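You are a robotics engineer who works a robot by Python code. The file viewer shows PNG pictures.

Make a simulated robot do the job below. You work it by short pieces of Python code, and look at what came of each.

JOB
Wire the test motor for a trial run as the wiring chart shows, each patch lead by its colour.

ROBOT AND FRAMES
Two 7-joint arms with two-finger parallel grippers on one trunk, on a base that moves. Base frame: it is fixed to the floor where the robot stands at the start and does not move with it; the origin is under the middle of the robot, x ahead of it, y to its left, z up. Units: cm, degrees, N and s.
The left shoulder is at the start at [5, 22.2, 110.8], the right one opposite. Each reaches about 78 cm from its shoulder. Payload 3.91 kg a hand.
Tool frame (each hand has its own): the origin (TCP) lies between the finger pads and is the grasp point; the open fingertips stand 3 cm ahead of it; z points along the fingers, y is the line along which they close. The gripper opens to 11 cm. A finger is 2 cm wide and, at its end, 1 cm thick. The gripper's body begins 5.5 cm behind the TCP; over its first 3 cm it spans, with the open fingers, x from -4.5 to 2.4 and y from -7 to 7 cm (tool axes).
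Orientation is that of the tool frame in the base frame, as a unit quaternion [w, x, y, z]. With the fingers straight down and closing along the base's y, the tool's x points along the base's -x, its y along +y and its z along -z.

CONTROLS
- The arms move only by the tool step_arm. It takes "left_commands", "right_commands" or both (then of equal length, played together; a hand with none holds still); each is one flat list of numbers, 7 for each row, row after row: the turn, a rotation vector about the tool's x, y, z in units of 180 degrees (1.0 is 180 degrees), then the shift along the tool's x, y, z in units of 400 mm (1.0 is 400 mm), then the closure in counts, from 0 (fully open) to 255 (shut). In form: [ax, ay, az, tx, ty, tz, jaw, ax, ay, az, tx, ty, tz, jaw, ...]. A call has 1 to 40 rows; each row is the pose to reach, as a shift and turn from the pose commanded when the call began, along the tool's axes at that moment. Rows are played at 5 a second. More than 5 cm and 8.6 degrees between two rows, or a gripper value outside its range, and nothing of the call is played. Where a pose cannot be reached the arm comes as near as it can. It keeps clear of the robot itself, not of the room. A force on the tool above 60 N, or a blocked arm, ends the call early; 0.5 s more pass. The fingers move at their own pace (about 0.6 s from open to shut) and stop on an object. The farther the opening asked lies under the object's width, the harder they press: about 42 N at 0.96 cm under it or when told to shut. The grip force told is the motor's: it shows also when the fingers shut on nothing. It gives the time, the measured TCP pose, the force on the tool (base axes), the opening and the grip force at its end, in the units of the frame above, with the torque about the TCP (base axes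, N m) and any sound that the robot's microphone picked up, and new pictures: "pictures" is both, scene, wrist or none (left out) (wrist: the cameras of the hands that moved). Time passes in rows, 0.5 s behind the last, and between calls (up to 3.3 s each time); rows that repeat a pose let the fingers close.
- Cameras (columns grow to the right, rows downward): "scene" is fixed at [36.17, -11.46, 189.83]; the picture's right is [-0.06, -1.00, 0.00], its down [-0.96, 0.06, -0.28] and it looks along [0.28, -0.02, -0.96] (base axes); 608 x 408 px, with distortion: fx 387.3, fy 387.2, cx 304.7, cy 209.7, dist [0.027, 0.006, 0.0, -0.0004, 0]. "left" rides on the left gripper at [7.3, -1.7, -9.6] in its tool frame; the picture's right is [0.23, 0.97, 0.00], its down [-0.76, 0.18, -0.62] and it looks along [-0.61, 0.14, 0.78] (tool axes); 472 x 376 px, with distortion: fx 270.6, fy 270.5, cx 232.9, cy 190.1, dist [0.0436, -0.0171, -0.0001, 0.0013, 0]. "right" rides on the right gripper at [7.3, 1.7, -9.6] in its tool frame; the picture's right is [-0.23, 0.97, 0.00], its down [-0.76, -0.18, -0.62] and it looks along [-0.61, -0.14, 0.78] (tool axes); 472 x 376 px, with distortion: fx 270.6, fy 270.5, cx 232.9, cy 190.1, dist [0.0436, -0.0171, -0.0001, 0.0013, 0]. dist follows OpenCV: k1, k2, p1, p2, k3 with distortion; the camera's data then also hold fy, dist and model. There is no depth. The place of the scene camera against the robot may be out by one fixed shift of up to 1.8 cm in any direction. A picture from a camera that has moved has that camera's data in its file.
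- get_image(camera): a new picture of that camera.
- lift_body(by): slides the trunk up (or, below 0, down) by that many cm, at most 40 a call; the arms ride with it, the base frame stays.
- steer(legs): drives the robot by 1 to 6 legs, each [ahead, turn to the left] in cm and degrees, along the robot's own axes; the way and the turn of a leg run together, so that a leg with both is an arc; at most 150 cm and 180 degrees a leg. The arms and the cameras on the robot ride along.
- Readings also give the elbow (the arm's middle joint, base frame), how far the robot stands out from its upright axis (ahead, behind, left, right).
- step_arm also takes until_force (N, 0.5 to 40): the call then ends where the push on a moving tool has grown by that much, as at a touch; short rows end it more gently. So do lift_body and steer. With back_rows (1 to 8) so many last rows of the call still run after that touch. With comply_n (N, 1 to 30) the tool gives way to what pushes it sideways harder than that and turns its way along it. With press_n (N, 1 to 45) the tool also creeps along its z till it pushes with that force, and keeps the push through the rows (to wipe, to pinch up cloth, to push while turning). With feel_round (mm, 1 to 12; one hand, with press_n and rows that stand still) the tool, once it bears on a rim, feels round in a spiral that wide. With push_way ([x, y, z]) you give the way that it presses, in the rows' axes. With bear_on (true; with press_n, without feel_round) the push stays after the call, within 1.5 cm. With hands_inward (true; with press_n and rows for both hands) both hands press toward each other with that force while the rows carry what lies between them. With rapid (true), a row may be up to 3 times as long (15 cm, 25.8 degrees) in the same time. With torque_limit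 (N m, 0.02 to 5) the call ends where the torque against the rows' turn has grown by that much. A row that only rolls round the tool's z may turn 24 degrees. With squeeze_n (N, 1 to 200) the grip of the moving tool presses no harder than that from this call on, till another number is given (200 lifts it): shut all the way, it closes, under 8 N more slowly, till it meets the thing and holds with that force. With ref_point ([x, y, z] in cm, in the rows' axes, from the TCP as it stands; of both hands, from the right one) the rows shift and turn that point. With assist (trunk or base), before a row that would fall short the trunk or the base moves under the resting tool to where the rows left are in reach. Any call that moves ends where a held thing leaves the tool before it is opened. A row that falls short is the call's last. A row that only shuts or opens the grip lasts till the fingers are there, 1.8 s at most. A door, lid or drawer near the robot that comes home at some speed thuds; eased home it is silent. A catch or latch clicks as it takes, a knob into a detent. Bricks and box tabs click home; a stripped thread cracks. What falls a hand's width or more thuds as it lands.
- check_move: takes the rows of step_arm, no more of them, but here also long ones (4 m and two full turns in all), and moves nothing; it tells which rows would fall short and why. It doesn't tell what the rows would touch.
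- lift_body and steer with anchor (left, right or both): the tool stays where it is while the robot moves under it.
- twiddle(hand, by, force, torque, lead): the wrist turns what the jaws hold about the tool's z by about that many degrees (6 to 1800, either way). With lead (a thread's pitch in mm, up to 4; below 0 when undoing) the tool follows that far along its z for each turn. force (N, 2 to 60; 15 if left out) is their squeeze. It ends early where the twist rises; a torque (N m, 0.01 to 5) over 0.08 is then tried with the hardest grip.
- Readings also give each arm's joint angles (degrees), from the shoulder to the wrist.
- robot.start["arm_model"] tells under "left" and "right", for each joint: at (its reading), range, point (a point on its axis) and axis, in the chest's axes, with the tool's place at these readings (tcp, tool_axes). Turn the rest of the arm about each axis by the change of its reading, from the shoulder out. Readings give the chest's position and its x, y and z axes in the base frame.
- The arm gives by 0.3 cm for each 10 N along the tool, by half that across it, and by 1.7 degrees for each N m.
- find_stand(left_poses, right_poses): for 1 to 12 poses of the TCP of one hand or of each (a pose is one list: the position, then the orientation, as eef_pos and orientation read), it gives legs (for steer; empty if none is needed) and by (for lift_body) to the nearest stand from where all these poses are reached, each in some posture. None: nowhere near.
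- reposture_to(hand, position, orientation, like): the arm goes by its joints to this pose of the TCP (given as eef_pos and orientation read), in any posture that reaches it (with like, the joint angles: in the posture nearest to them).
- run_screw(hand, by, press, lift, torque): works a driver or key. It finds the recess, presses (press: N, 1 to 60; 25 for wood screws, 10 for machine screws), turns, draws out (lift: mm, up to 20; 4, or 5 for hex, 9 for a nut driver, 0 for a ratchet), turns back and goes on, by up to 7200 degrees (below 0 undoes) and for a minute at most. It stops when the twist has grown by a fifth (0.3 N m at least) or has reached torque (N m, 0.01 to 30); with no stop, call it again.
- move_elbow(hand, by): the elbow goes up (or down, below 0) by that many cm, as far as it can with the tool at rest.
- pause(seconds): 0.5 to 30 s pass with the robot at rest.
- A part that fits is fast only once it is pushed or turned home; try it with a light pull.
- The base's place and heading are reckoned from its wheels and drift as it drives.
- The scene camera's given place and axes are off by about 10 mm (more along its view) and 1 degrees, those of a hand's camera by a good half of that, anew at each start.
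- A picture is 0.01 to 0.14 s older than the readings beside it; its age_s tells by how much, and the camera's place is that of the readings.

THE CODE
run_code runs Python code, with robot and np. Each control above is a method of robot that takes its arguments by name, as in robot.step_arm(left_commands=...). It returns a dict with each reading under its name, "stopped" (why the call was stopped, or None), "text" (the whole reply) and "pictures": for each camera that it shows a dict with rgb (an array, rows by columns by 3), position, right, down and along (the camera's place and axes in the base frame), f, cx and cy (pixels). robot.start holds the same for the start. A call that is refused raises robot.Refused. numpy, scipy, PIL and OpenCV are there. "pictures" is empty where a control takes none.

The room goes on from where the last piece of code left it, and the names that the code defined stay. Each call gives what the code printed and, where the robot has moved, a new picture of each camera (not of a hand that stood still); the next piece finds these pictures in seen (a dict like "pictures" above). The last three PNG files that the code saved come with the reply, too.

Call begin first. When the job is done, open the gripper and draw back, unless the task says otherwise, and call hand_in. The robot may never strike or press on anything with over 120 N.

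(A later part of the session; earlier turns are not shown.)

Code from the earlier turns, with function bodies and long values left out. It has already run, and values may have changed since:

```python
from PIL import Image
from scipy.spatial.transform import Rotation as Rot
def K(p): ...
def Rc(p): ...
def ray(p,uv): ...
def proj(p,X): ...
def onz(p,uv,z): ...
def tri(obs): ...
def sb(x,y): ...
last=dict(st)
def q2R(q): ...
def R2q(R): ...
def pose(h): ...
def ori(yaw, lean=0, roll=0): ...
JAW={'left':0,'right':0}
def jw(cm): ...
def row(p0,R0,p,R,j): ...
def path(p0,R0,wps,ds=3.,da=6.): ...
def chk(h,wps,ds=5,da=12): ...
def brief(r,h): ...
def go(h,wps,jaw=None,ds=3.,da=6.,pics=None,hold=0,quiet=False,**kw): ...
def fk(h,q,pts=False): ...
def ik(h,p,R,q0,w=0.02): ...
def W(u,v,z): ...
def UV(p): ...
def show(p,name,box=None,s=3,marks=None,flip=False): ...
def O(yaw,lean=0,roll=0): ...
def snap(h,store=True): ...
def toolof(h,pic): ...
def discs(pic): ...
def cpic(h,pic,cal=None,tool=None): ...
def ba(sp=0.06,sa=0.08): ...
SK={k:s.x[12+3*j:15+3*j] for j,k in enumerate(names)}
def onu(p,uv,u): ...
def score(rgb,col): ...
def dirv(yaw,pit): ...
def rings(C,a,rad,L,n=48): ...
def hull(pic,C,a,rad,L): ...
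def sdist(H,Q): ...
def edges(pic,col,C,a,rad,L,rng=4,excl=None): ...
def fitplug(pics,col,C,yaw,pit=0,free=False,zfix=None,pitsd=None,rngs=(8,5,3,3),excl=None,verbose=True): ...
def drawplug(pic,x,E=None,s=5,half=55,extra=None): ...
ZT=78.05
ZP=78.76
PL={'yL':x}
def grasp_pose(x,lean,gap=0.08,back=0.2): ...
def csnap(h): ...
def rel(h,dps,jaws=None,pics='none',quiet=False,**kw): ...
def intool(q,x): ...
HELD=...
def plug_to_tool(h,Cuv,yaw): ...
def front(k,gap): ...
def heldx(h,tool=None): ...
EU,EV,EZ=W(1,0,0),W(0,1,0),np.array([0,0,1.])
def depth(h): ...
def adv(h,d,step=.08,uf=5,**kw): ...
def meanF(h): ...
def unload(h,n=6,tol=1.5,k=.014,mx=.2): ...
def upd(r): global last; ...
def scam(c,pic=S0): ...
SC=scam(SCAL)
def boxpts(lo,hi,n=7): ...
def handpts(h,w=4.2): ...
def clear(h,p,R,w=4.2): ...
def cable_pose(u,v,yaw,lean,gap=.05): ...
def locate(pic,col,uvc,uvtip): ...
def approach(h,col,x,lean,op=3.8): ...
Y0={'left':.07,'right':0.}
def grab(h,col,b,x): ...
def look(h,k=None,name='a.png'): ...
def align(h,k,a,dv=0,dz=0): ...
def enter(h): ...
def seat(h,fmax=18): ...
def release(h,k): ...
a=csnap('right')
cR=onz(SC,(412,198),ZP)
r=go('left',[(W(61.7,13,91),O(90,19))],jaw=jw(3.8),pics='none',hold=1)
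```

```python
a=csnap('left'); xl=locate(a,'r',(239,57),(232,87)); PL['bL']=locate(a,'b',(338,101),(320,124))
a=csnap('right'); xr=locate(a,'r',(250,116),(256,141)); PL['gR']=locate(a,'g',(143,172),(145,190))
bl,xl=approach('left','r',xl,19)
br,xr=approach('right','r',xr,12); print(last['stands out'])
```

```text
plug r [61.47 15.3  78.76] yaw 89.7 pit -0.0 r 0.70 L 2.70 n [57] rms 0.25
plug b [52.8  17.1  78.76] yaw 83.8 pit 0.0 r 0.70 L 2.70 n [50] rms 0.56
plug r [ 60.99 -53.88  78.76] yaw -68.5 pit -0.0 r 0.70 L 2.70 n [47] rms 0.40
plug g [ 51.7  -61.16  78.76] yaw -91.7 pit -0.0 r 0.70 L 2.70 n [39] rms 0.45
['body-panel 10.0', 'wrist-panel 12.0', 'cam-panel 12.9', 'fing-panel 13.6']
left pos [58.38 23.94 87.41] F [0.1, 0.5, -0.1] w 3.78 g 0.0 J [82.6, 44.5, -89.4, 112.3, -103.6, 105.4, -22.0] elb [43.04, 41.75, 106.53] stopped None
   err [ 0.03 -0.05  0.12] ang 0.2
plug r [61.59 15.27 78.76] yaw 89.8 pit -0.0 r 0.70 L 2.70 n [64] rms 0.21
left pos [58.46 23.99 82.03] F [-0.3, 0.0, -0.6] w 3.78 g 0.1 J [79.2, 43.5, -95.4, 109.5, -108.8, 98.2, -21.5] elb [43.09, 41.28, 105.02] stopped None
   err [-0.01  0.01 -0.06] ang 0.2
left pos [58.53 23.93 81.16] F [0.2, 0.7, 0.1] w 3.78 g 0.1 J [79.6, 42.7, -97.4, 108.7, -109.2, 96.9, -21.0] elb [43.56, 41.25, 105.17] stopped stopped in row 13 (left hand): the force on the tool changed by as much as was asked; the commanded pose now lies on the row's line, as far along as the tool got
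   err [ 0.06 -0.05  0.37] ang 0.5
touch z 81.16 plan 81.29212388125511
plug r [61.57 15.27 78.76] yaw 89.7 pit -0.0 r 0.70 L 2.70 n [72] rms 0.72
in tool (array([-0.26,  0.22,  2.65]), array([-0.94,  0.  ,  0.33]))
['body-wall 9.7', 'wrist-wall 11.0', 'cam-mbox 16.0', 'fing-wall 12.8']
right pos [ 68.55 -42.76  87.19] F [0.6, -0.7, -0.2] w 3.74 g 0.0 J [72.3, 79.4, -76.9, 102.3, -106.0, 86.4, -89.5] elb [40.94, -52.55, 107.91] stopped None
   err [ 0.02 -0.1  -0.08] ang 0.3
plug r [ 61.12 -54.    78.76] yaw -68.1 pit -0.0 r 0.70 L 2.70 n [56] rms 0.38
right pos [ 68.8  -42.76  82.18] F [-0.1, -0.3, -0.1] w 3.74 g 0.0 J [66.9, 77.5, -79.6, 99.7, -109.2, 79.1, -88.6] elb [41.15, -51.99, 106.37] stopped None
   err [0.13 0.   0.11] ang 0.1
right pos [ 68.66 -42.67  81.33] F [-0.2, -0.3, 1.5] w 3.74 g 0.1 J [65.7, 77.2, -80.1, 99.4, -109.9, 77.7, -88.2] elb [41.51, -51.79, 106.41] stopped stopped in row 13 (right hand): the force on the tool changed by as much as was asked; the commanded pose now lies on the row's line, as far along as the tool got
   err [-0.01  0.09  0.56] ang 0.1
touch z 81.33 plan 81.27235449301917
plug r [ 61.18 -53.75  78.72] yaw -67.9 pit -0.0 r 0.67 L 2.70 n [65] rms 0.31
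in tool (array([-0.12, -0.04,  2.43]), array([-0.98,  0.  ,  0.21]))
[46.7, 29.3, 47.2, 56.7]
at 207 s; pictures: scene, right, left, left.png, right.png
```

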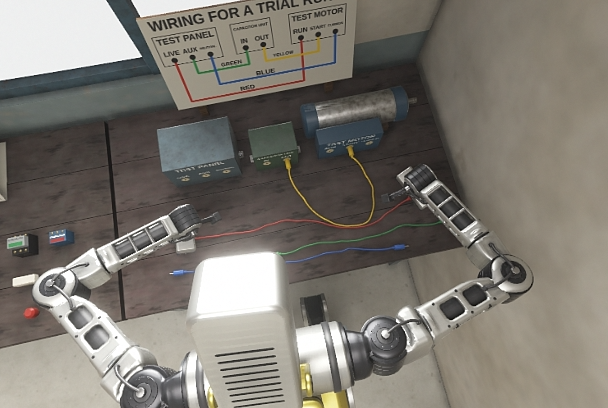

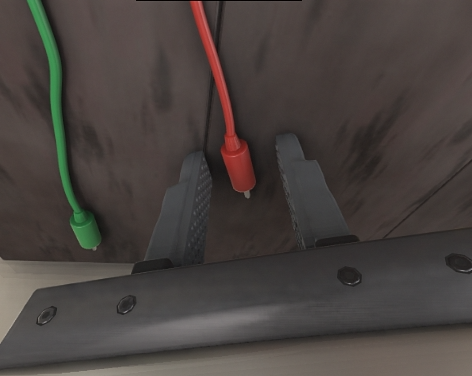

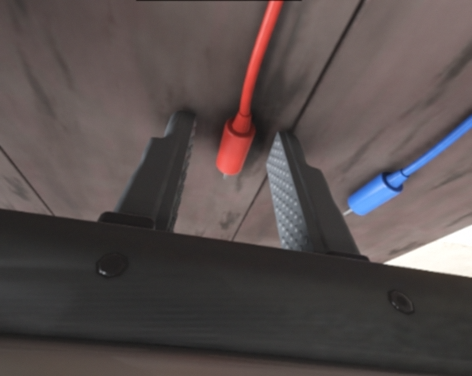

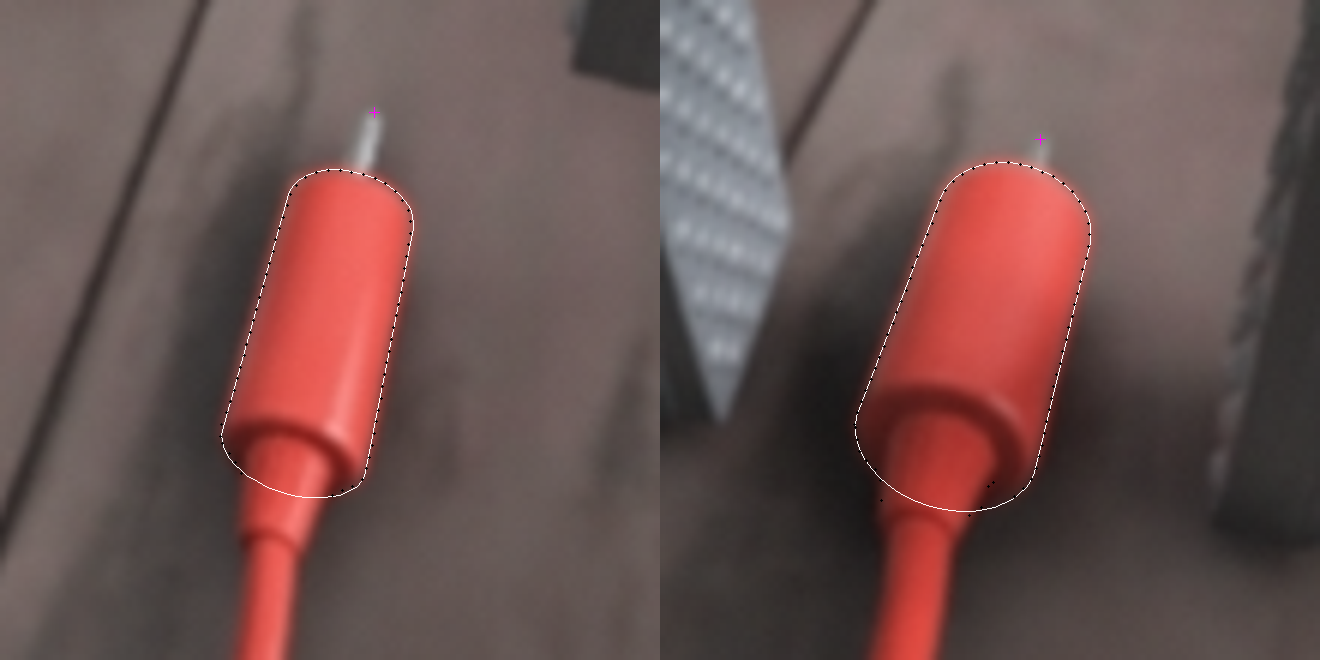

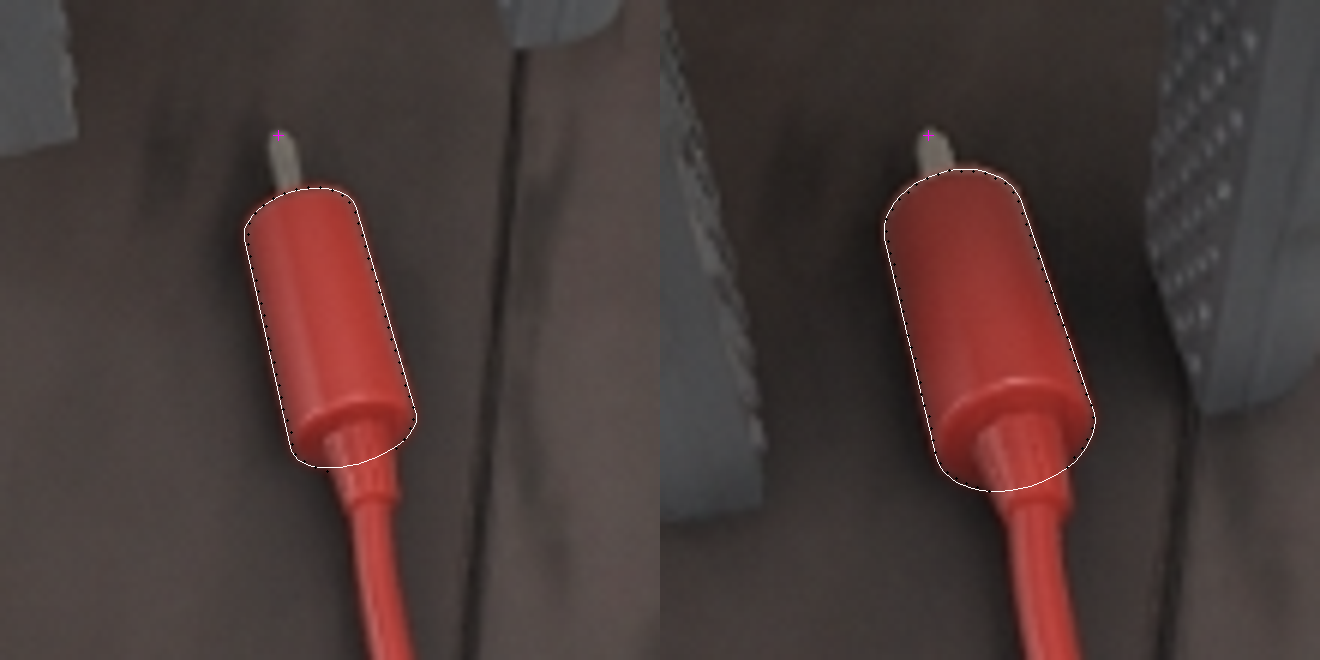

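```python
def grab(h,col,b,x):
    p,R=b['tool']; th=np.arcsin(np.hypot(R[0,2],R[1,2])); p=p.copy(); p[2]=ZT+3*np.cos(th)+np.sin(th)-.04
    q=cpic(h,b,tool=(p,R)); q['tool']=(p,R)
    x,E=fitplug([q],col,x[:3],x[3],zfix=ZP,pitsd=.05,rngs=(6,4,3))
    c,av=intool(q,x); c[1]=Y0[h]; lean=float(np.degrees(np.arcsin(av[2])))
    HELD[h]=dict(c=c,a=np.array([-np.cos(np.radians(lean)),0,np.sin(np.radians(lean))]),lean=lean,col=col)
    r=rel(h,[[0,0,.03]]*5,[jw(3),jw(2),jw(1.5),255,255]); print(HELD[h])
Y0['left']=.1
def rows2(wl,wr,ds=1.5,da=4):
    out={}; cur={h:pose(h) for h in('left','right')}; P={'left':[],'right':[]}
    for a,b in zip(wl,wr):
        n=max(len(path(*cur['left'],[a],ds,da)),len(path(*cur['right'],[b],ds,da)))
        for h,(p,R) in(('left',a),('right',b)):
            pa,Ra=cur[h]; rv=Rot.from_matrix(Ra.T@R).as_rotvec()
            P[h]+=[(pa+(p-pa)*i/n,Ra@Rot.from_rotvec(rv*i/n).as_matrix()) for i in range(1,n+1)]; cur[h]=(p,R)
    for h in P:
        p0,R0=pose(h); out[h+'_commands']=[float(x) for p,R in P[h]+[P[h][-1]] for x in row(p0,R0,p,R,JAW[h])]
    return out
def go2(wl,wr,ds=1.5,da=4,**kw):
    wl=[plug_to_tool('left',w[:3],w[3]) for w in wl]; wr=[plug_to_tool('right',w[:3],w[3]) for w in wr]
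    c=rows2(wl,wr,ds,da); t=robot.check_move(**c)['text']; print(t)
    if 'every row is in reach' not in t: return None
    r=upd(robot.step_arm(**c,pictures='none',**kw)); brief(r,'left'); brief(r,'right'); print(r['stands out']); return r
grab('left','r',bl,xl); grab('right','r',br,xr)
r=go2([(61.8,14,83,88),(65,11.5,91,55)],[(61.3,-52.5,83,-68),(64,-46,93,-52)],until_force=8)
```

```text
plug r [61.57 15.27 78.76] yaw 89.7 pit -0.0 r 0.70 L 2.70 n [72] rms 0.72
left uv [61.63 14.15 81.16] Fuv [0.61 0.   0.  ] M [-0.01, 0.0, 0.04] w 1.24 g 41.7 None
{'c': array([-0.26,  0.1 ,  2.65]), 'a': array([-0.94,  0.  ,  0.33]), 'lean': 19.332529302235063, 'col': 'r'}
plug r [ 61.19 -53.81  78.74] yaw -68.0 pit -0.0 r 0.68 L 2.70 n [65] rms 0.31
right uv [ 60.86 -53.22  81.33] Fuv [-0.39  0.06  0.1 ] M [0.02, 0.0, -0.01] w 1.24 g 42.5 None
{'c': array([-0.17,  0.1 ,  2.5 ]), 'a': array([-0.98,  0.  ,  0.21]), 'lean': 11.993692748259205, 'col': 'r'}
every row is in reach
left pos [61.95 20.88 93.43] F [0.4, -0.7, 0.5] w 1.24 g 42.0 J [93.2, 40.3, -90.1, 112.5, -102.5, 102.9, -53.2] elb [45.31, 39.98, 110.67] stopped None
right pos [ 70.   -34.7   95.27] F [-0.2, -0.1, -0.4] w 1.24 g 42.1 J [80.0, 70.2, -69.6, 106.6, -102.5, 100.3, -96.2] elb [45.42, -50.28, 108.25] stopped None
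[48.5, 29.3, 45.7, 56.2]
at 217 s; pictures: scene, right, left
```

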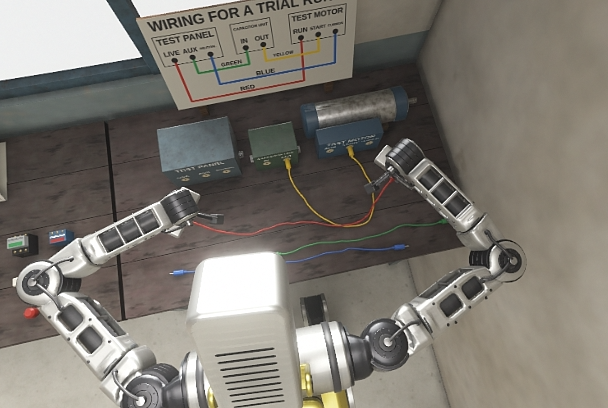

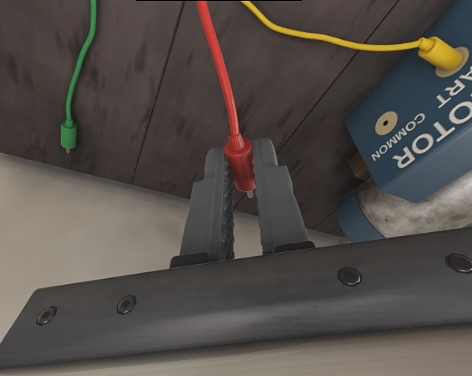

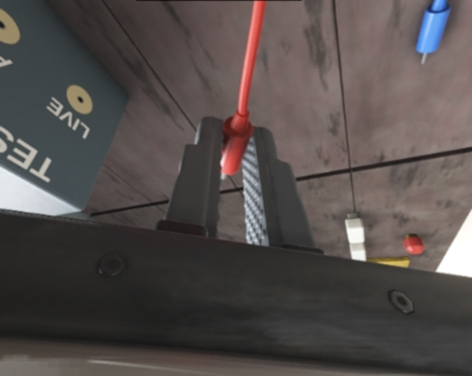

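```python
r=go2([(69,10.6,91,15),(*front('LIVE',3),0)],[(70,-35,94,-15),(*(front('RUN',3)+[0,0,.5]),0)],until_force=8)
r=go('left',[plug_to_tool('left',front('LIVE',.8),0)],ds=.5,pics='none',hold=1,until_force=5)
a=look('left','LIVE')
```

```text
every row is in reach
left pos [69.   22.03 85.37] F [0.1, -0.4, -0.5] w 1.24 g 41.6 J [85.3, 44.6, -95.4, 102.5, -112.3, 73.1, -116.7] elb [43.2, 42.04, 107.73] stopped None
right pos [ 76.35 -20.42  85.79] F [-0.1, 0.5, 0.1] w 1.24 g 42.6 J [74.8, 48.1, -78.1, 93.3, -108.5, 82.5, -136.6] elb [53.31, -42.32, 104.29] stopped None
[54.9, 29.3, 48.1, 49.8]
left pos [71.15 22.31 85.57] F [0.3, -0.1, 0.6] w 1.24 g 41.9 J [85.2, 42.4, -94.9, 97.3, -111.5, 72.0, -119.5] elb [44.15, 40.97, 107.27] stopped None
   err [-0.01 -0.04  0.17] ang 0.3
plug at [74.78 10.57 83.06] [-0.2   0.24] [78.53 10.64 82.98]
at 228 s; pictures: scene, right, left, a.png
```

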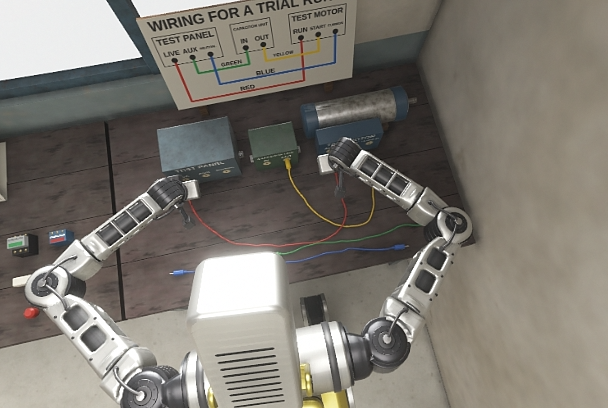

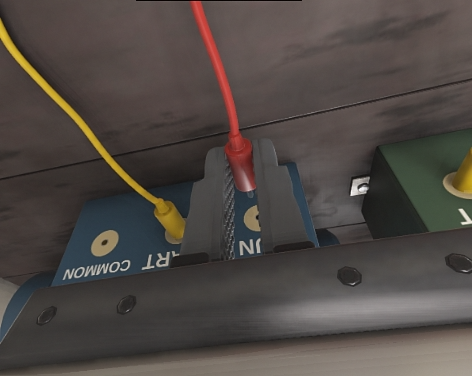

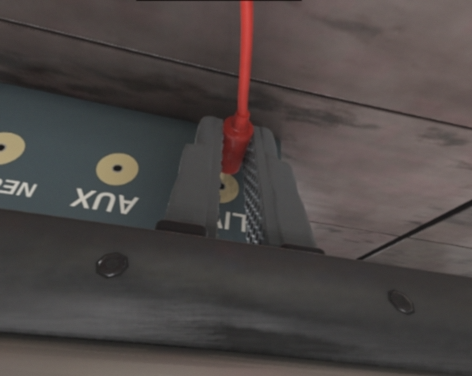

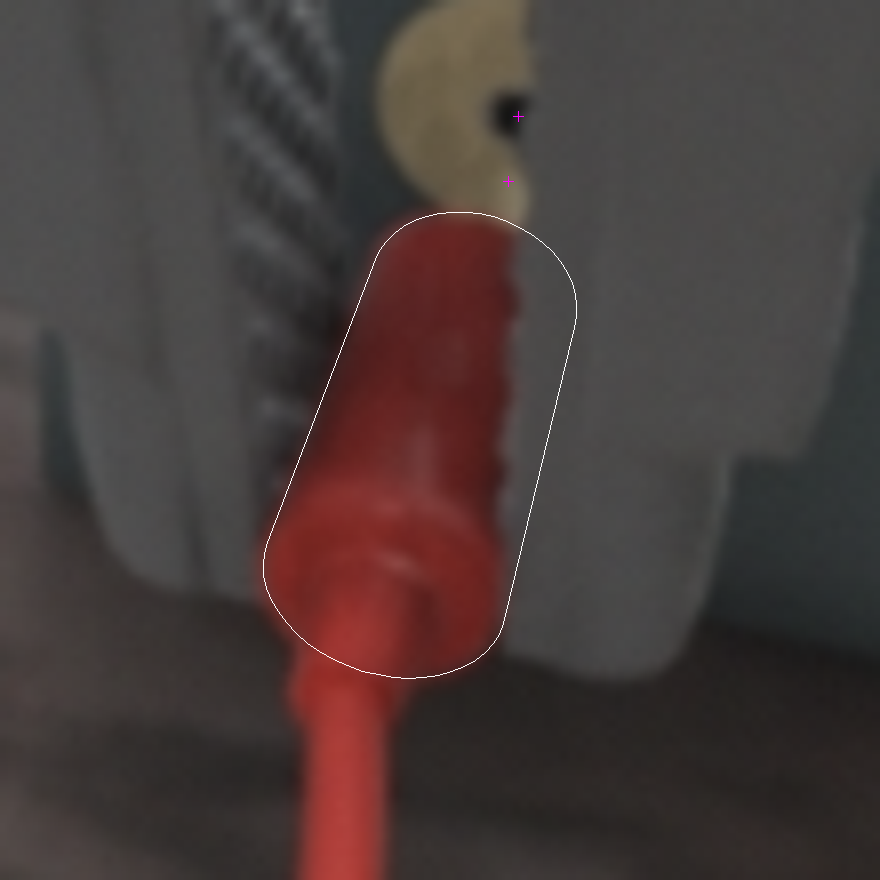

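```python
align('left','LIVE',a)
print(enter('left'))
a=look('left','LIVE')
```

```text
err [ 0.93  0.08 -0.12]
left uv [73.74 10.74 85.35] Fuv [0.06 0.39 0.1 ] M [0.02, 0.0, 0.0] w 1.24 g 42.4 None
left uv [74.95 10.5  85.36] Fuv [-3.37 -1.37  2.  ] M [-0.03, -0.02, -0.03] w 1.24 g 41.8 None
   depth 0.31 []
0.3130010308653226
plug at [76.18 10.53 83.1 ] [-0.27  0.14] [78.53 10.64 82.98]
at 233 s; pictures: scene, left, a.png
```

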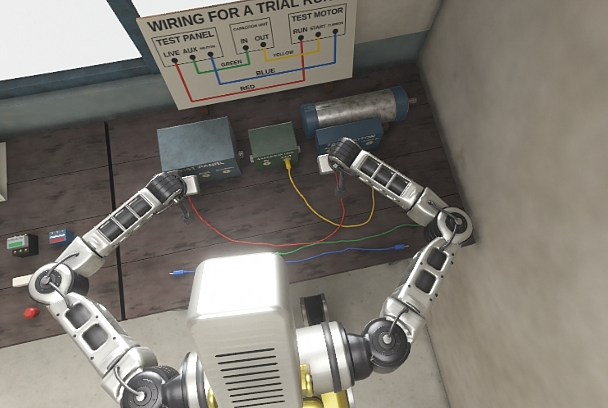

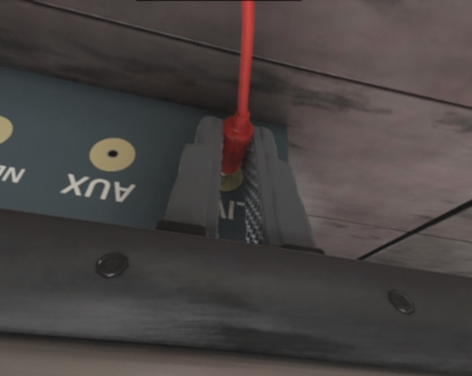

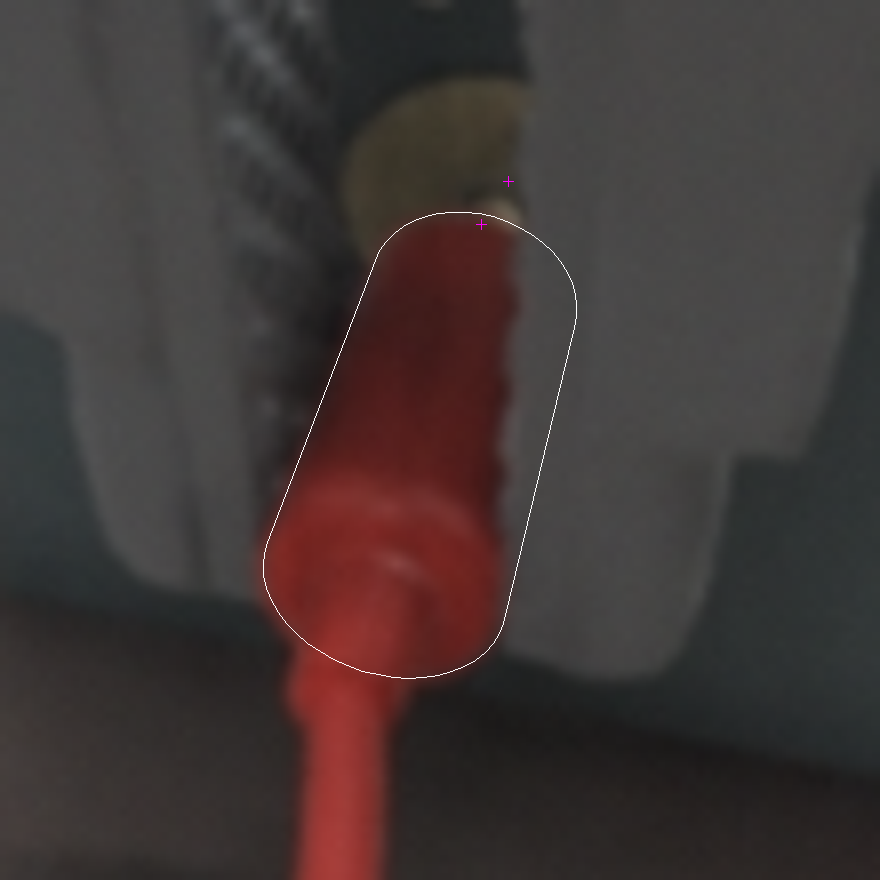

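```python
ok=seat('left'); print(ok)
if ok:
    release('left','LIVE')
    r=go('left',[(W(70,10.6,95),O(0,19))],pics='none')
    r=go('right',[plug_to_tool('right',front('RUN',.8),0)],ds=.5,pics='none',hold=1,until_force=5)
    a=look('right','RUN')
else: a=look('left','LIVE')
```

```text
left uv [75.42 10.47 85.38] Fuv [-4.83  0.18  2.7 ] M [-0.01, 0.06, -0.01] w 1.24 g 41.8 None
   depth 0.78 [-5.26 -0.63  1.8 ]
left uv [75.49 10.53 85.47] Fuv [-7.6   0.03  2.5 ] M [-0.02, 0.09, 0.01] w 1.24 g 42.0 None
   depth 0.84 [-7.83 -0.17  2.47]
left uv [75.7  10.54 85.53] Fuv [-11.1    0.91   1.7 ] M [-0.05, 0.2, 0.06] w 1.24 g 42.0 None
   depth 1.04 [-11.14   0.33   1.57]
   >> ['heard: snap']
left uv [76.01 10.48 85.56] Fuv [-7.87 -0.43  0.8 ] M [-0.06, 0.18, -0.01] w 1.24 g 42.2 None
   depth 1.35 [-9.03 -0.88  1.32]
left uv [76.16 10.52 85.47] Fuv [-11.38   1.06   2.6 ] M [0.01, 0.21, 0.03] w 1.24 g 41.8 None
   depth 1.50 [-10.55   0.71   1.75]
left uv [76.17 10.53 85.48] Fuv [-15.09   0.65   2.3 ] M [-0.02, 0.27, 0.01] w 1.24 g 41.9 None
   depth 1.50 [-14.49   0.66   2.12]
left uv [76.19 10.52 85.5 ] Fuv [-22.25   2.13   3.9 ] M [-0.02, 0.35, 0.07] w 1.24 g 42.0 None
   depth 1.51 [-21.06   1.91   3.09]
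True
left uv [76.18 10.53 85.49] Fuv [-14.4    0.54  -0.5 ] M [0.01, 0.31, -0.02] w 1.24 g 42.1 None
left uv [76.17 10.54 85.48] Fuv [-10.92   0.17   0.3 ] M [-0.09, 0.23, -0.05] w 1.24 g 42.3 None
left uv [76.16 10.54 85.46] Fuv [-5.13 -1.59 -1.2 ] M [-0.06, 0.23, -0.05] w 1.24 g 42.1 None
left uv [76.15 10.54 85.46] Fuv [-1.33 -0.69 -2.1 ] M [-0.05, 0.13, -0.06] w 1.24 g 42.0 None
left uv [76.14 10.54 85.44] Fuv [-0.31 -0.66 -0.3 ] M [-0.04, 0.07, 0.0] w 1.24 g 42.0 None
left uv [76.15 10.56 85.45] Fuv [0.29 0.56 0.1 ] M [0.02, 0.0, 0.01] w 3.23 g 0.1 None
left uv [74.55 10.51 89.1 ] Fuv [ 0.58 -0.2   0.5 ] M [0.03, -0.01, -0.01] w 3.23 g 0.0 None
plug r [76.96 10.65 82.97] yaw 0.2 pit -0.0 r 0.70 L 2.70 n [62] rms 0.39
left pos [67.25 21.99 94.85] F [0.4, 0.4, -0.2] w 3.23 g 0.0 J [94.4, 47.1, -89.0, 107.8, -102.8, 84.1, -117.1] elb [42.16, 42.52, 111.08] stopped None
   err [-0.11  0.2  -0.15] ang 0.1
right pos [ 78.57 -19.92  85.4 ] F [0.1, 0.0, -0.1] w 1.24 g 42.0 J [75.0, 44.5, -78.0, 86.4, -108.1, 81.2, -140.3] elb [54.04, -40.71, 104.4] stopped None
   err [0.03 0.04 0.02] ang 0.3
plug at [ 75.03 -32.24  82.91] [0.21 0.06] [ 78.52 -32.3   82.96]
at 255 s; pictures: scene, right, left, seated.png, a.png
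```

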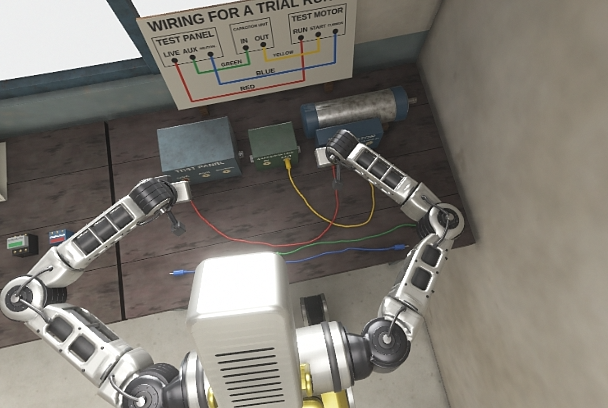

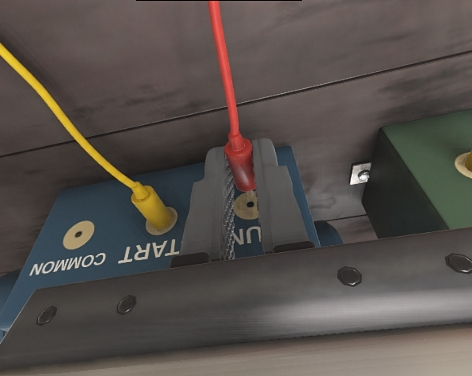

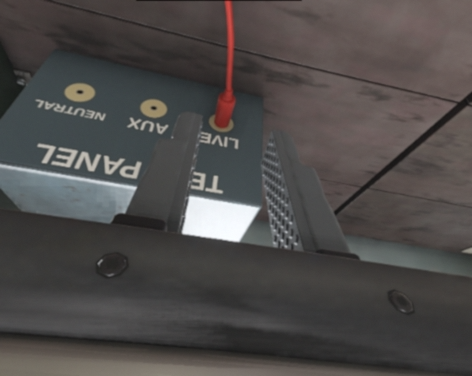

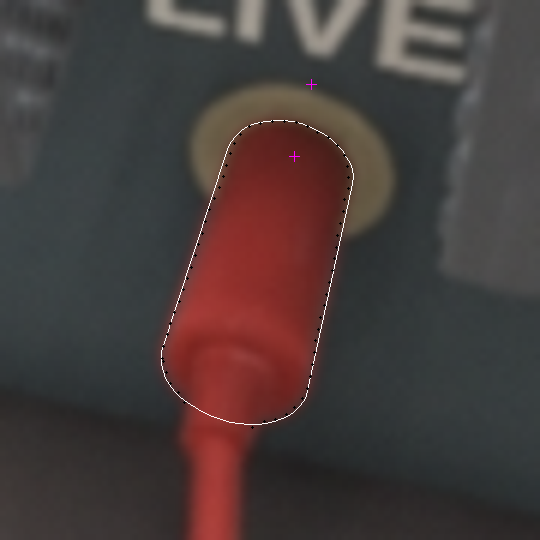

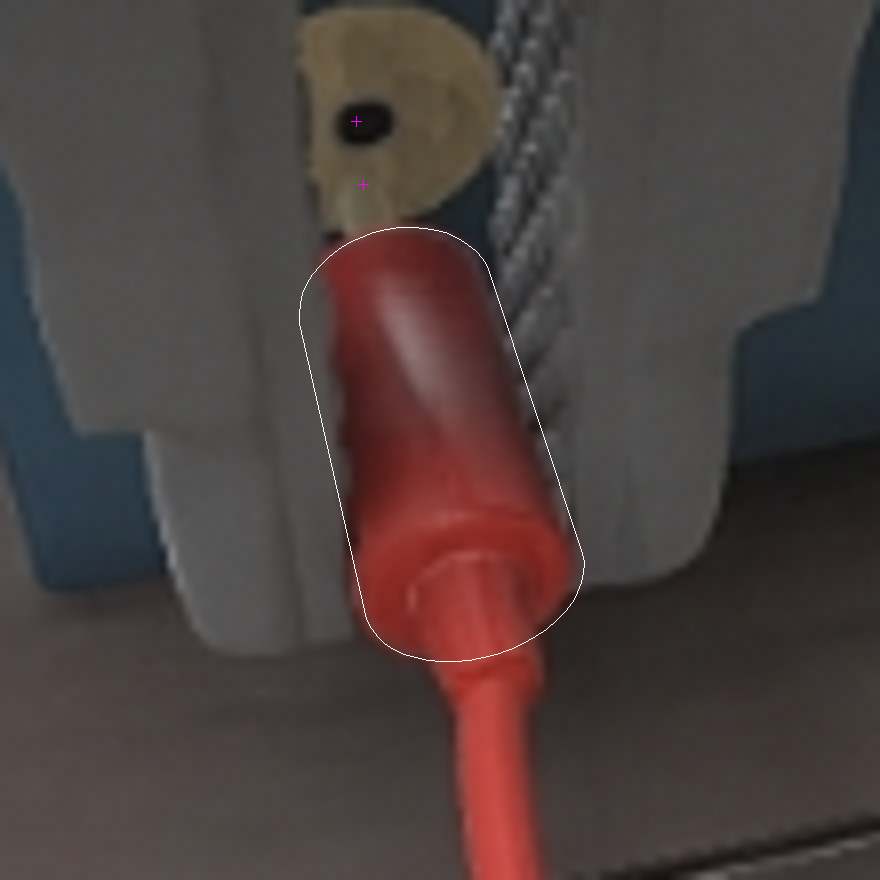

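```python
def insert(h,k,a,dv=0,dz=0):
    align(h,k,a,dv,dz); d=enter(h); ok=False
    if d>.28 and meanF(h)[0]>-8: ok=seat(h)
    print('seated',ok,'depth %.2f'%depth(h))
    if ok: release(h,k)
    else: look(h,k)
    return ok
if insert('right','RUN',a,dv=-.04):
    r=go('right',[(W(72,-32.3,94),O(0,12)),(W(53,-45,97),O(-50,10))],pics='none')
    r=go('left',[(W(56,-6,97),O(50,10)),(W(52,-10,92),O(90,12))],jaw=jw(3.8),pics='none',hold=1)
```

```text
err [ 0.75 -0.1   0.02]
right uv [ 74.28 -32.37  85.36] Fuv [-0.35  0.36 -0.1 ] M [0.0, 0.0, -0.01] w 1.24 g 42.3 None
right uv [ 75.52 -32.49  85.31] Fuv [-3.71 -1.62  0.7 ] M [-0.08, 0.09, -0.06] w 1.24 g 41.9 None
   depth 0.42 []
right uv [ 75.73 -32.47  85.56] Fuv [-5.35 -2.36  0.4 ] M [-0.03, 0.06, -0.02] w 1.24 g 42.3 None
   depth 0.63 [-4.86 -1.85  0.47]
right uv [ 76.04 -32.54  85.43] Fuv [-8.91 -1.17  1.  ] M [-0.02, 0.2, 0.01] w 1.24 g 41.7 None
   depth 0.91 [-9.63 -0.51  1.08]
   >> ['heard: snap']
right uv [ 76.33 -32.49  85.54] Fuv [-8.61 -1.83 -0.2 ] M [-0.03, 0.21, 0.0] w 1.24 g 41.8 None
   depth 1.22 [-9.09 -0.51  0.41]
right uv [ 76.41 -32.54  85.54] Fuv [-9.65 -1.36  1.6 ] M [-0.04, 0.17, -0.06] w 1.24 g 41.8 None
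   depth 1.31 [-10.02  -1.38   0.76]
right uv [ 76.43 -32.54  85.55] Fuv [-15.02  -1.39   2.8 ] M [-0.08, 0.27, -0.06] w 1.24 g 42.1 None
   depth 1.31 [-15.3   -0.51   2.23]
right uv [ 76.44 -32.53  85.57] Fuv [-21.25  -1.07   3.5 ] M [-0.07, 0.3, -0.1] w 1.24 g 41.9 None
   depth 1.31 [-21.29  -1.95   2.61]
seated True depth 1.31
right uv [ 76.43 -32.53  85.56] Fuv [-13.89  -0.66  -0.4 ] M [-0.06, 0.28, -0.08] w 1.24 g 41.8 None
right uv [ 76.42 -32.53  85.55] Fuv [-10.06  -2.    -0.5 ] M [-0.06, 0.24, -0.07] w 1.24 g 41.4 None
right uv [ 76.41 -32.54  85.53] Fuv [-4.04 -0.55 -1.2 ] M [-0.06, 0.13, -0.01] w 1.24 g 42.4 None
right uv [ 76.4  -32.54  85.52] Fuv [-2.14 -0.05 -2.5 ] M [-0.01, 0.09, -0.06] w 1.24 g 41.7 None
right uv [ 76.4  -32.55  85.52] Fuv [-2.93  0.68 -0.5 ] M [-0.01, 0.07, 0.0] w 1.24 g 41.9 None
right uv [ 76.39 -32.55  85.51] Fuv [-0.81  1.25 -0.8 ] M [0.05, 0.05, 0.0] w 1.24 g 42.2 None
right uv [ 76.4  -32.7   85.41] Fuv [ 0.34  0.25 -1.3 ] M [0.01, 0.01, 0.0] w 3.18 g 0.1 None
right uv [ 74.86 -32.49  88.72] Fuv [ 0.56 -0.29  0.2 ] M [-0.02, 0.0, -0.03] w 3.18 g 0.1 None
plug r [ 77.19 -32.39  82.96] yaw 0.4 pit -0.0 r 0.70 L 2.70 n [55] rms 0.30
right pos [ 59.64 -35.85  97.2 ] F [-0.5, -0.9, 0.6] w 3.18 g 0.1 J [81.3, 87.3, -66.8, 127.6, -91.8, 101.5, -92.2] elb [37.36, -53.42, 109.54] stopped None
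   err [ 0.06 -0.02  0.2 ] ang 0.4
left pos [52.86 -1.48 91.88] F [0.1, -0.3, 0.0] w 3.86 g 0.1 J [97.2, 3.5, -94.1, 104.5, -81.2, 96.8, 11.7] elb [52.79, 23.36, 113.07] stopped None
   err [-0.07 -0.03 -0.12] ang 0.5
at 285 s; pictures: scene, right, left, seated.png
```

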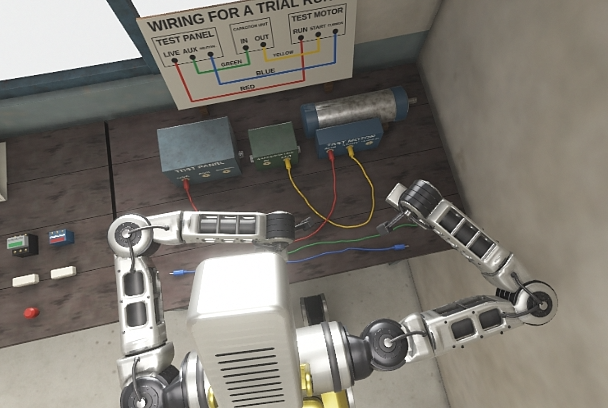

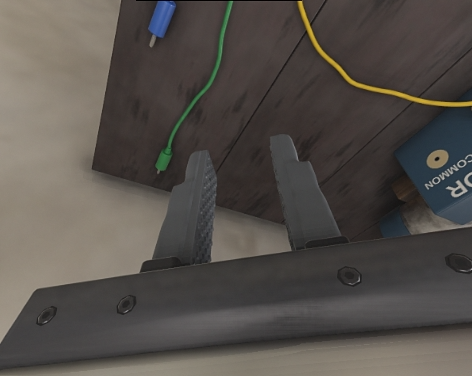

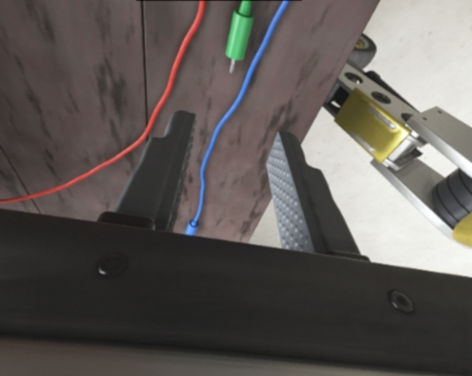

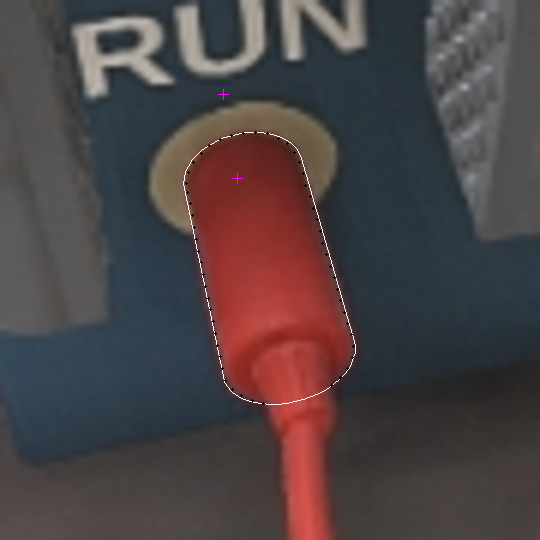

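```python
a=csnap('left'); xl=locate(a,'g',(238,37),(232,71))
print('blue',np.array([UV(onz(a,uv,78.25)) for uv in[(285,3),(272,27),(257,55),(245,85),(230,112)]]))
print('red',np.array([UV(onz(a,uv,78.25)) for uv in[(202,5),(192,32),(178,60),(170,85)]]))
pg,Rg=grasp_pose(xl,19); print(chk('left',[(pg+[0,0,6],Rg),(pg,Rg)]))
pg,Rg=grasp_pose(PL['gR'],14); print(chk('right',[(pg+[0,0,6],Rg),(pg,Rg)]),clear('right',pg,Rg))
print(last['stands out'])
show(a,'a.png',(140,0,340,140),5,flip=True);
```

```text
plug g [ 52.15 -10.03  78.76] yaw 89.1 pit -0.0 r 0.70 L 2.70 n [60] rms 0.61
blue [[ 49.56 -12.43  78.25]
 [ 49.94 -10.89  78.25]
 [ 50.43  -8.83  78.25]
 [ 50.72  -6.28  78.25]
 [ 51.41  -3.43  78.25]]
red [[ 54.93 -11.11  78.25]
 [ 55.43  -9.31  78.25]
 [ 56.32  -7.06  78.25]
 [ 56.87  -4.81  78.25]]
every row is in reach
every row is in reach ['body-wall 4.9', 'wrist-wall 5.7', 'cam-wall 14.2', 'fing-wall 6.6']
[40.2, 29.3, 29.3, 58.2]
at 285 s; pictures: scene, a.png
```

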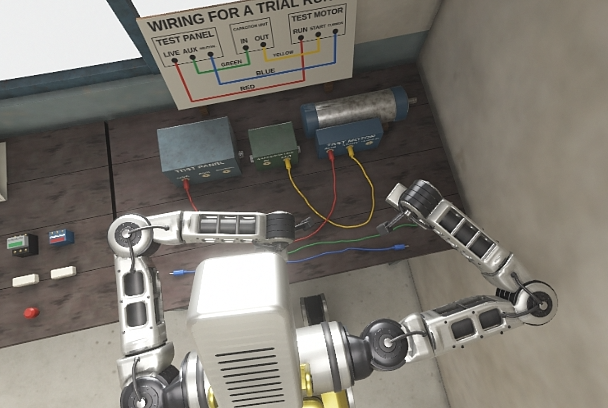

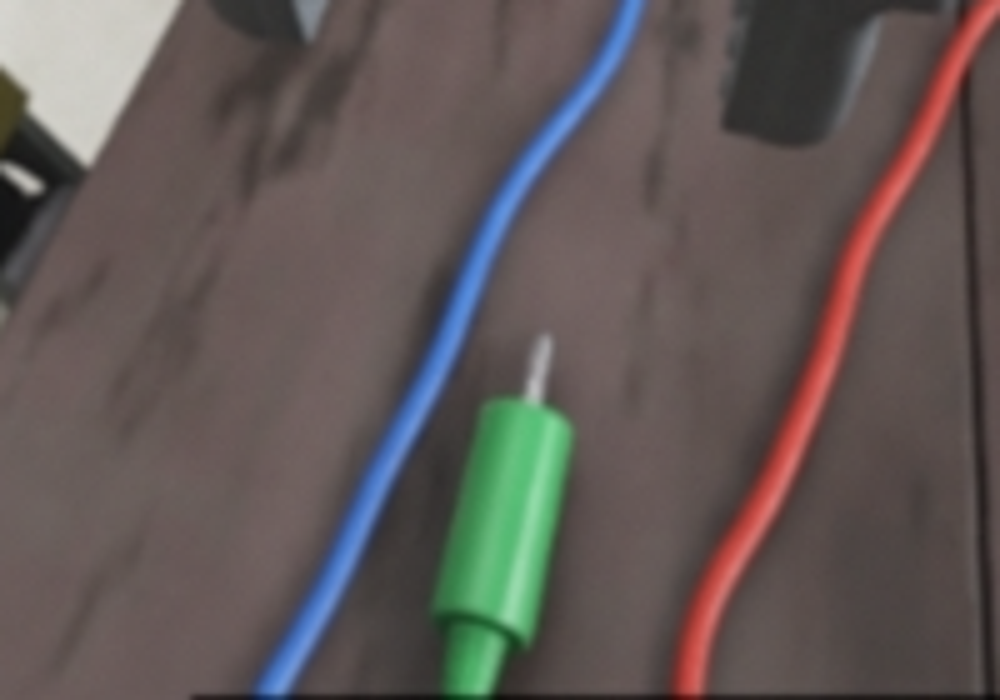

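```python
pg,Rg=grasp_pose(xl,19)
r=go('left',[(pg+[0,0,5],Rg)],jaw=jw(2.25),ds=2,pics='none',hold=1)
r=go('left',[(pg+[0,0,1.4]+EU*.2,Rg)],ds=.8,pics='none',hold=1,until_force=4)
a=csnap('left'); xl,E=fitplug([a],'g',xl[:3],xl[3],zfix=ZP,pitsd=.05,rngs=(6,4,3)); print(intool(a,xl))
Image.fromarray(drawplug(a,xl,E[0],6,70)).save('a.png')
```

```text
left pos [53.24 -2.41 86.49] F [-0.3, 0.0, 0.6] w 2.22 g 0.1 J [92.7, -3.6, -101.6, 97.4, -85.3, 96.6, 11.1] elb [53.27, 19.83, 110.45] stopped None
   err [-0.01  0.1   0.2 ] ang 0.3
left pos [53.61 -2.42 82.59] F [0.1, -0.1, -1.0] w 2.22 g 0.0 J [88.8, -4.3, -105.5, 95.2, -89.3, 92.9, 10.2] elb [53.32, 19.42, 107.97] stopped None
   err [ 0.17  0.06 -0.1 ] ang 0.7
plug g [ 52.19 -10.19  78.75] yaw 88.9 pit -0.0 r 0.70 L 2.70 n [68] rms 0.40
(array([0.29, 0.37, 3.81]), array([-0.95, -0.  ,  0.31]))
at 288 s; pictures: scene, left, a.png
```

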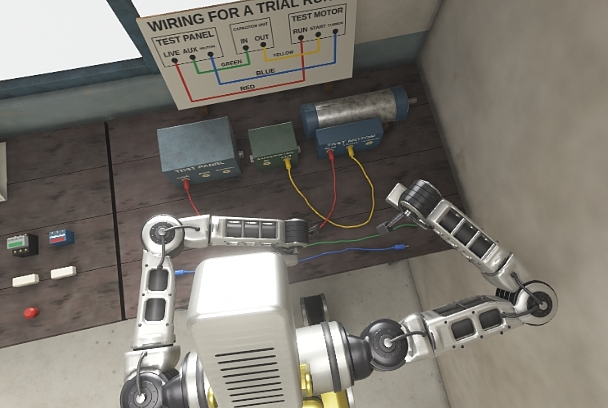

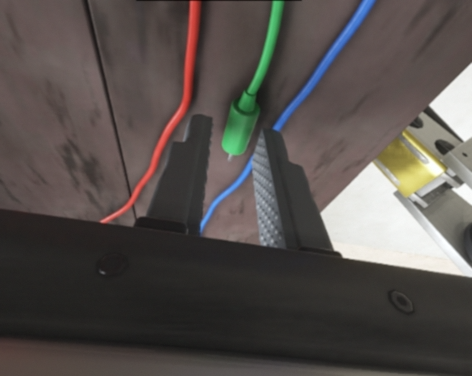

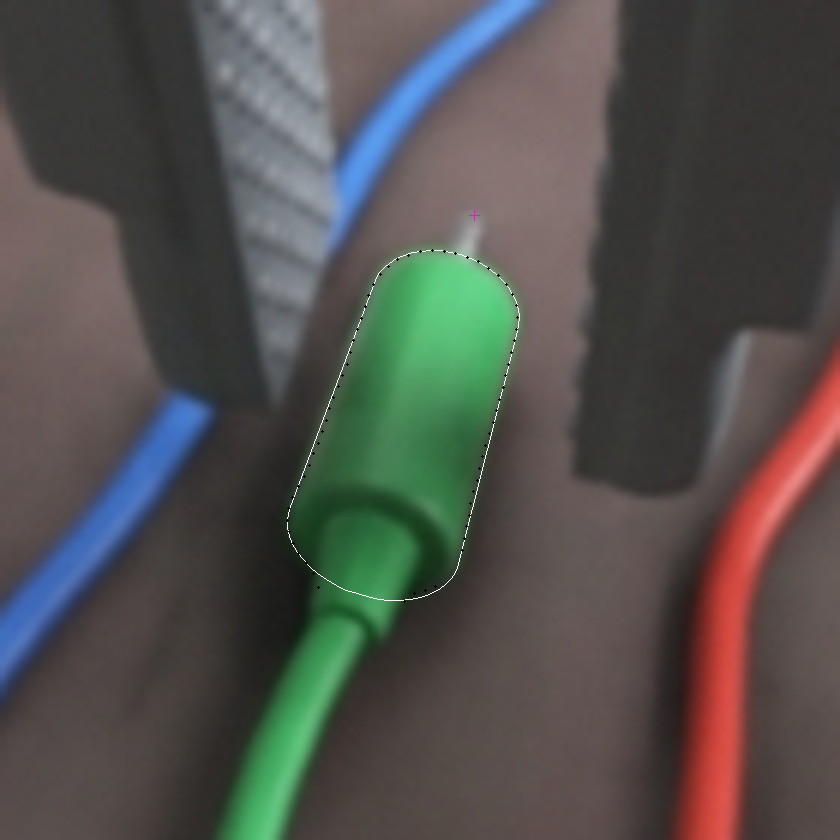

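```python
r=rel('left',[-EZ*.1*(i+1)-EV*.1*min(1,i/3) for i in range(19)],until_force=3)
bl=csnap('left'); xl,E=fitplug([bl],'g',xl[:3],xl[3],zfix=ZP,pitsd=.05,rngs=(6,4,3)); print(intool(bl,xl))
Image.fromarray(drawplug(bl,xl,E[0],6,70)).save('a.png')
```

```text
left uv [ 52.37 -11.26  81.11] Fuv [ 0.67 -0.21  0.2 ] M [0.01, -0.04, 0.01] w 2.22 g 0.1 stopped in row 17 (left hand): the force on the tool changed by as much as was asked; the commanded pose now lies on the row's line, as far along as the tool got
plug g [ 52.09 -10.11  78.76] yaw 88.9 pit 0.0 r 0.70 L 2.70 n [66] rms 0.67
(array([-0.36,  0.39,  2.68]), array([-0.95, -0.01,  0.32]))
at 292 s; pictures: scene, left, a.png
```

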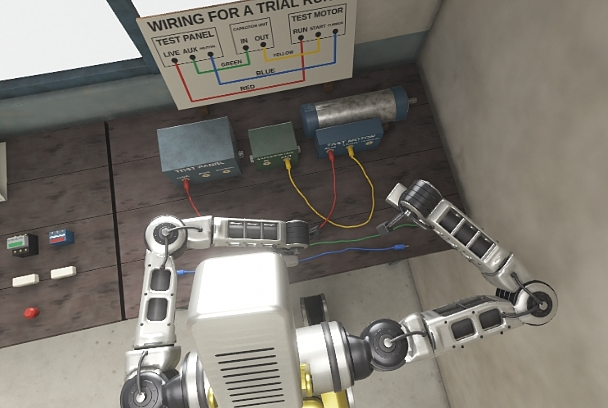

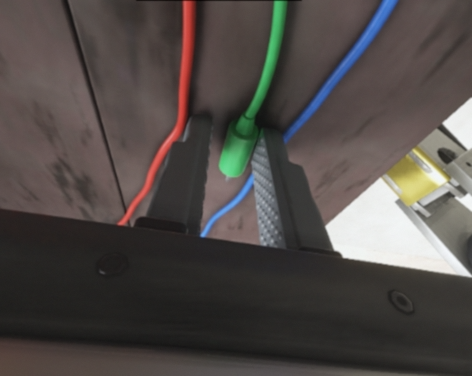

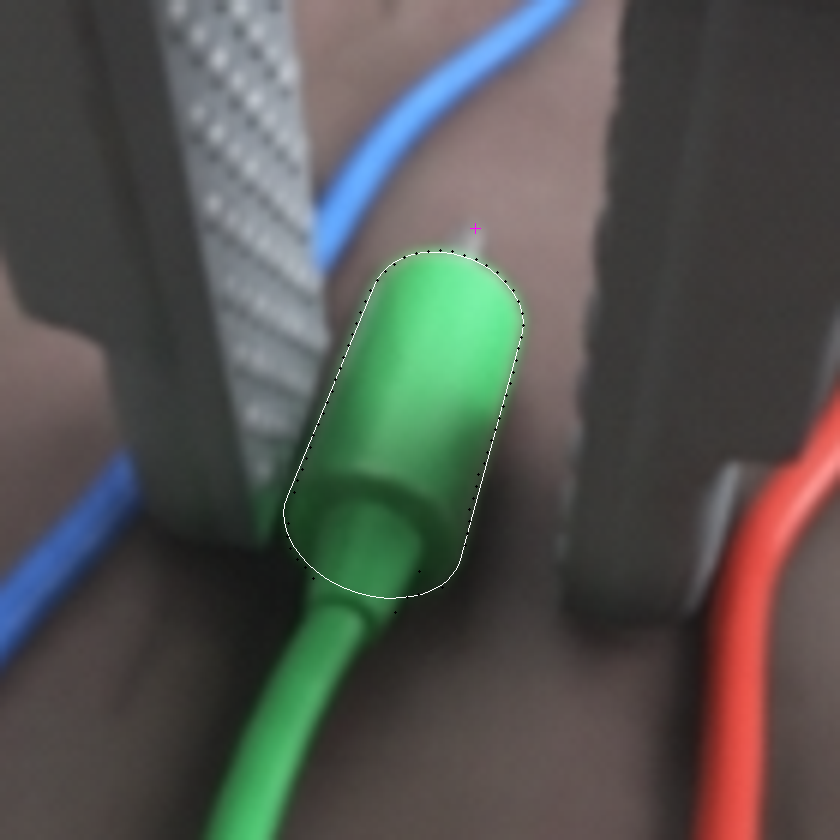

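```python
def grab(h,col,b,x):
    p,R=b['tool']; th=np.arcsin(np.hypot(R[0,2],R[1,2])); p=p.copy(); p[2]=ZT+3*np.cos(th)+np.sin(th)-.04
    q=cpic(h,b,tool=(p,R)); q['tool']=(p,R)
    x,E=fitplug([q],col,x[:3],x[3],zfix=ZP,pitsd=.05,rngs=(6,4,3))
    c,av=intool(q,x); dy=c[1]-Y0[h]; c[1]=Y0[h]; lean=float(np.degrees(np.arcsin(av[2])))
    HELD[h]=dict(c=c,a=np.array([-np.cos(np.radians(lean)),0,np.sin(np.radians(lean))]),lean=lean,col=col)
    w=last[h+'_gripper_width']; d=R[:,1]*dy; d[2]=0
    r=rel(h,[d*t+[0,0,.03] for t in(.4,.8,1,1,1,1)],[jw(w+(1.5-w)*t) for t in(.4,.8,1)]+[255]*3); print(HELD[h])
grab('left','g',bl,xl)
pg,Rg=grasp_pose(PL['gR'],15)
r=go('right',[(pg+[0,0,10]+EV*2,Rg)],jaw=jw(3.8),ds=1.5,da=4,pics='none',until_force=6); print(r['stands out'])
br,xr=approach('right','g',PL['gR'],15); print(last['stands out'])
```

```text
plug g [ 52.09 -10.13  78.76] yaw 88.9 pit 0.0 r 0.70 L 2.70 n [66] rms 0.66
left uv [ 52.07 -11.21  81.19] Fuv [ 0.72  0.08 -0.2 ] M [0.02, -0.01, 0.0] w 1.25 g 41.9 None
{'c': array([-0.35,  0.1 ,  2.66]), 'a': array([-0.95,  0.  ,  0.32]), 'lean': 18.44197091520506, 'col': 'g'}
right pos [ 60.38 -49.17  91.27] F [0.5, -0.2, 0.6] w 3.8 g 0.1 J [71.5, 96.2, -72.6, 112.3, -102.9, 92.7, -73.2] elb [33.0, -54.41, 110.74] stopped None
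   err [-0.1  -0.02 -0.02] ang 0.2
[39.6, 29.3, 29.3, 57.6]
['body-wall 5.1', 'wrist-wall 5.9', 'cam-wall 14.4', 'fing-wall 6.6']
right pos [ 60.86 -51.24  87.26] F [0.4, -0.6, -0.2] w 3.8 g 0.1 J [67.3, 96.0, -76.5, 108.0, -105.3, 84.2, -75.3] elb [32.7, -54.3, 110.57] stopped None
   err [ 0.06 -0.12 -0.03] ang 0.2
plug g [ 51.87 -61.19  78.75] yaw -91.0 pit -0.0 r 0.70 L 2.70 n [59] rms 0.50
right pos [ 60.9  -51.06  82.16] F [-0.1, -0.1, -0.5] w 3.8 g 0.0 J [62.2, 93.7, -80.9, 106.0, -108.7, 75.5, -73.1] elb [33.99, -54.13, 109.56] stopped None
   err [-0.06  0.06  0.07] ang 0.2
right pos [ 61.01 -51.08  81.13] F [-0.6, -0.6, -0.5] w 3.75 g 0.0 J [61.2, 92.9, -81.5, 105.6, -109.9, 74.4, -72.1] elb [34.4, -54.02, 109.52] stopped stopped in row 13 (right hand): the force on the tool changed by as much as was asked; the commanded pose now lies on the row's line, as far along as the tool got
   err [0.05 0.04 0.34] ang 0.6
touch z 81.13 plan 81.28659652396972
plug g [ 51.78 -61.43  78.75] yaw -90.8 pit -0.0 r 0.70 L 2.70 n [64] rms 0.40
in tool (array([-0.48, -0.16,  2.76]), array([-0.96,  0.  ,  0.27]))
[39.6, 29.3, 29.3, 57.4]
at 306 s; pictures: scene, right, left, right.png
```

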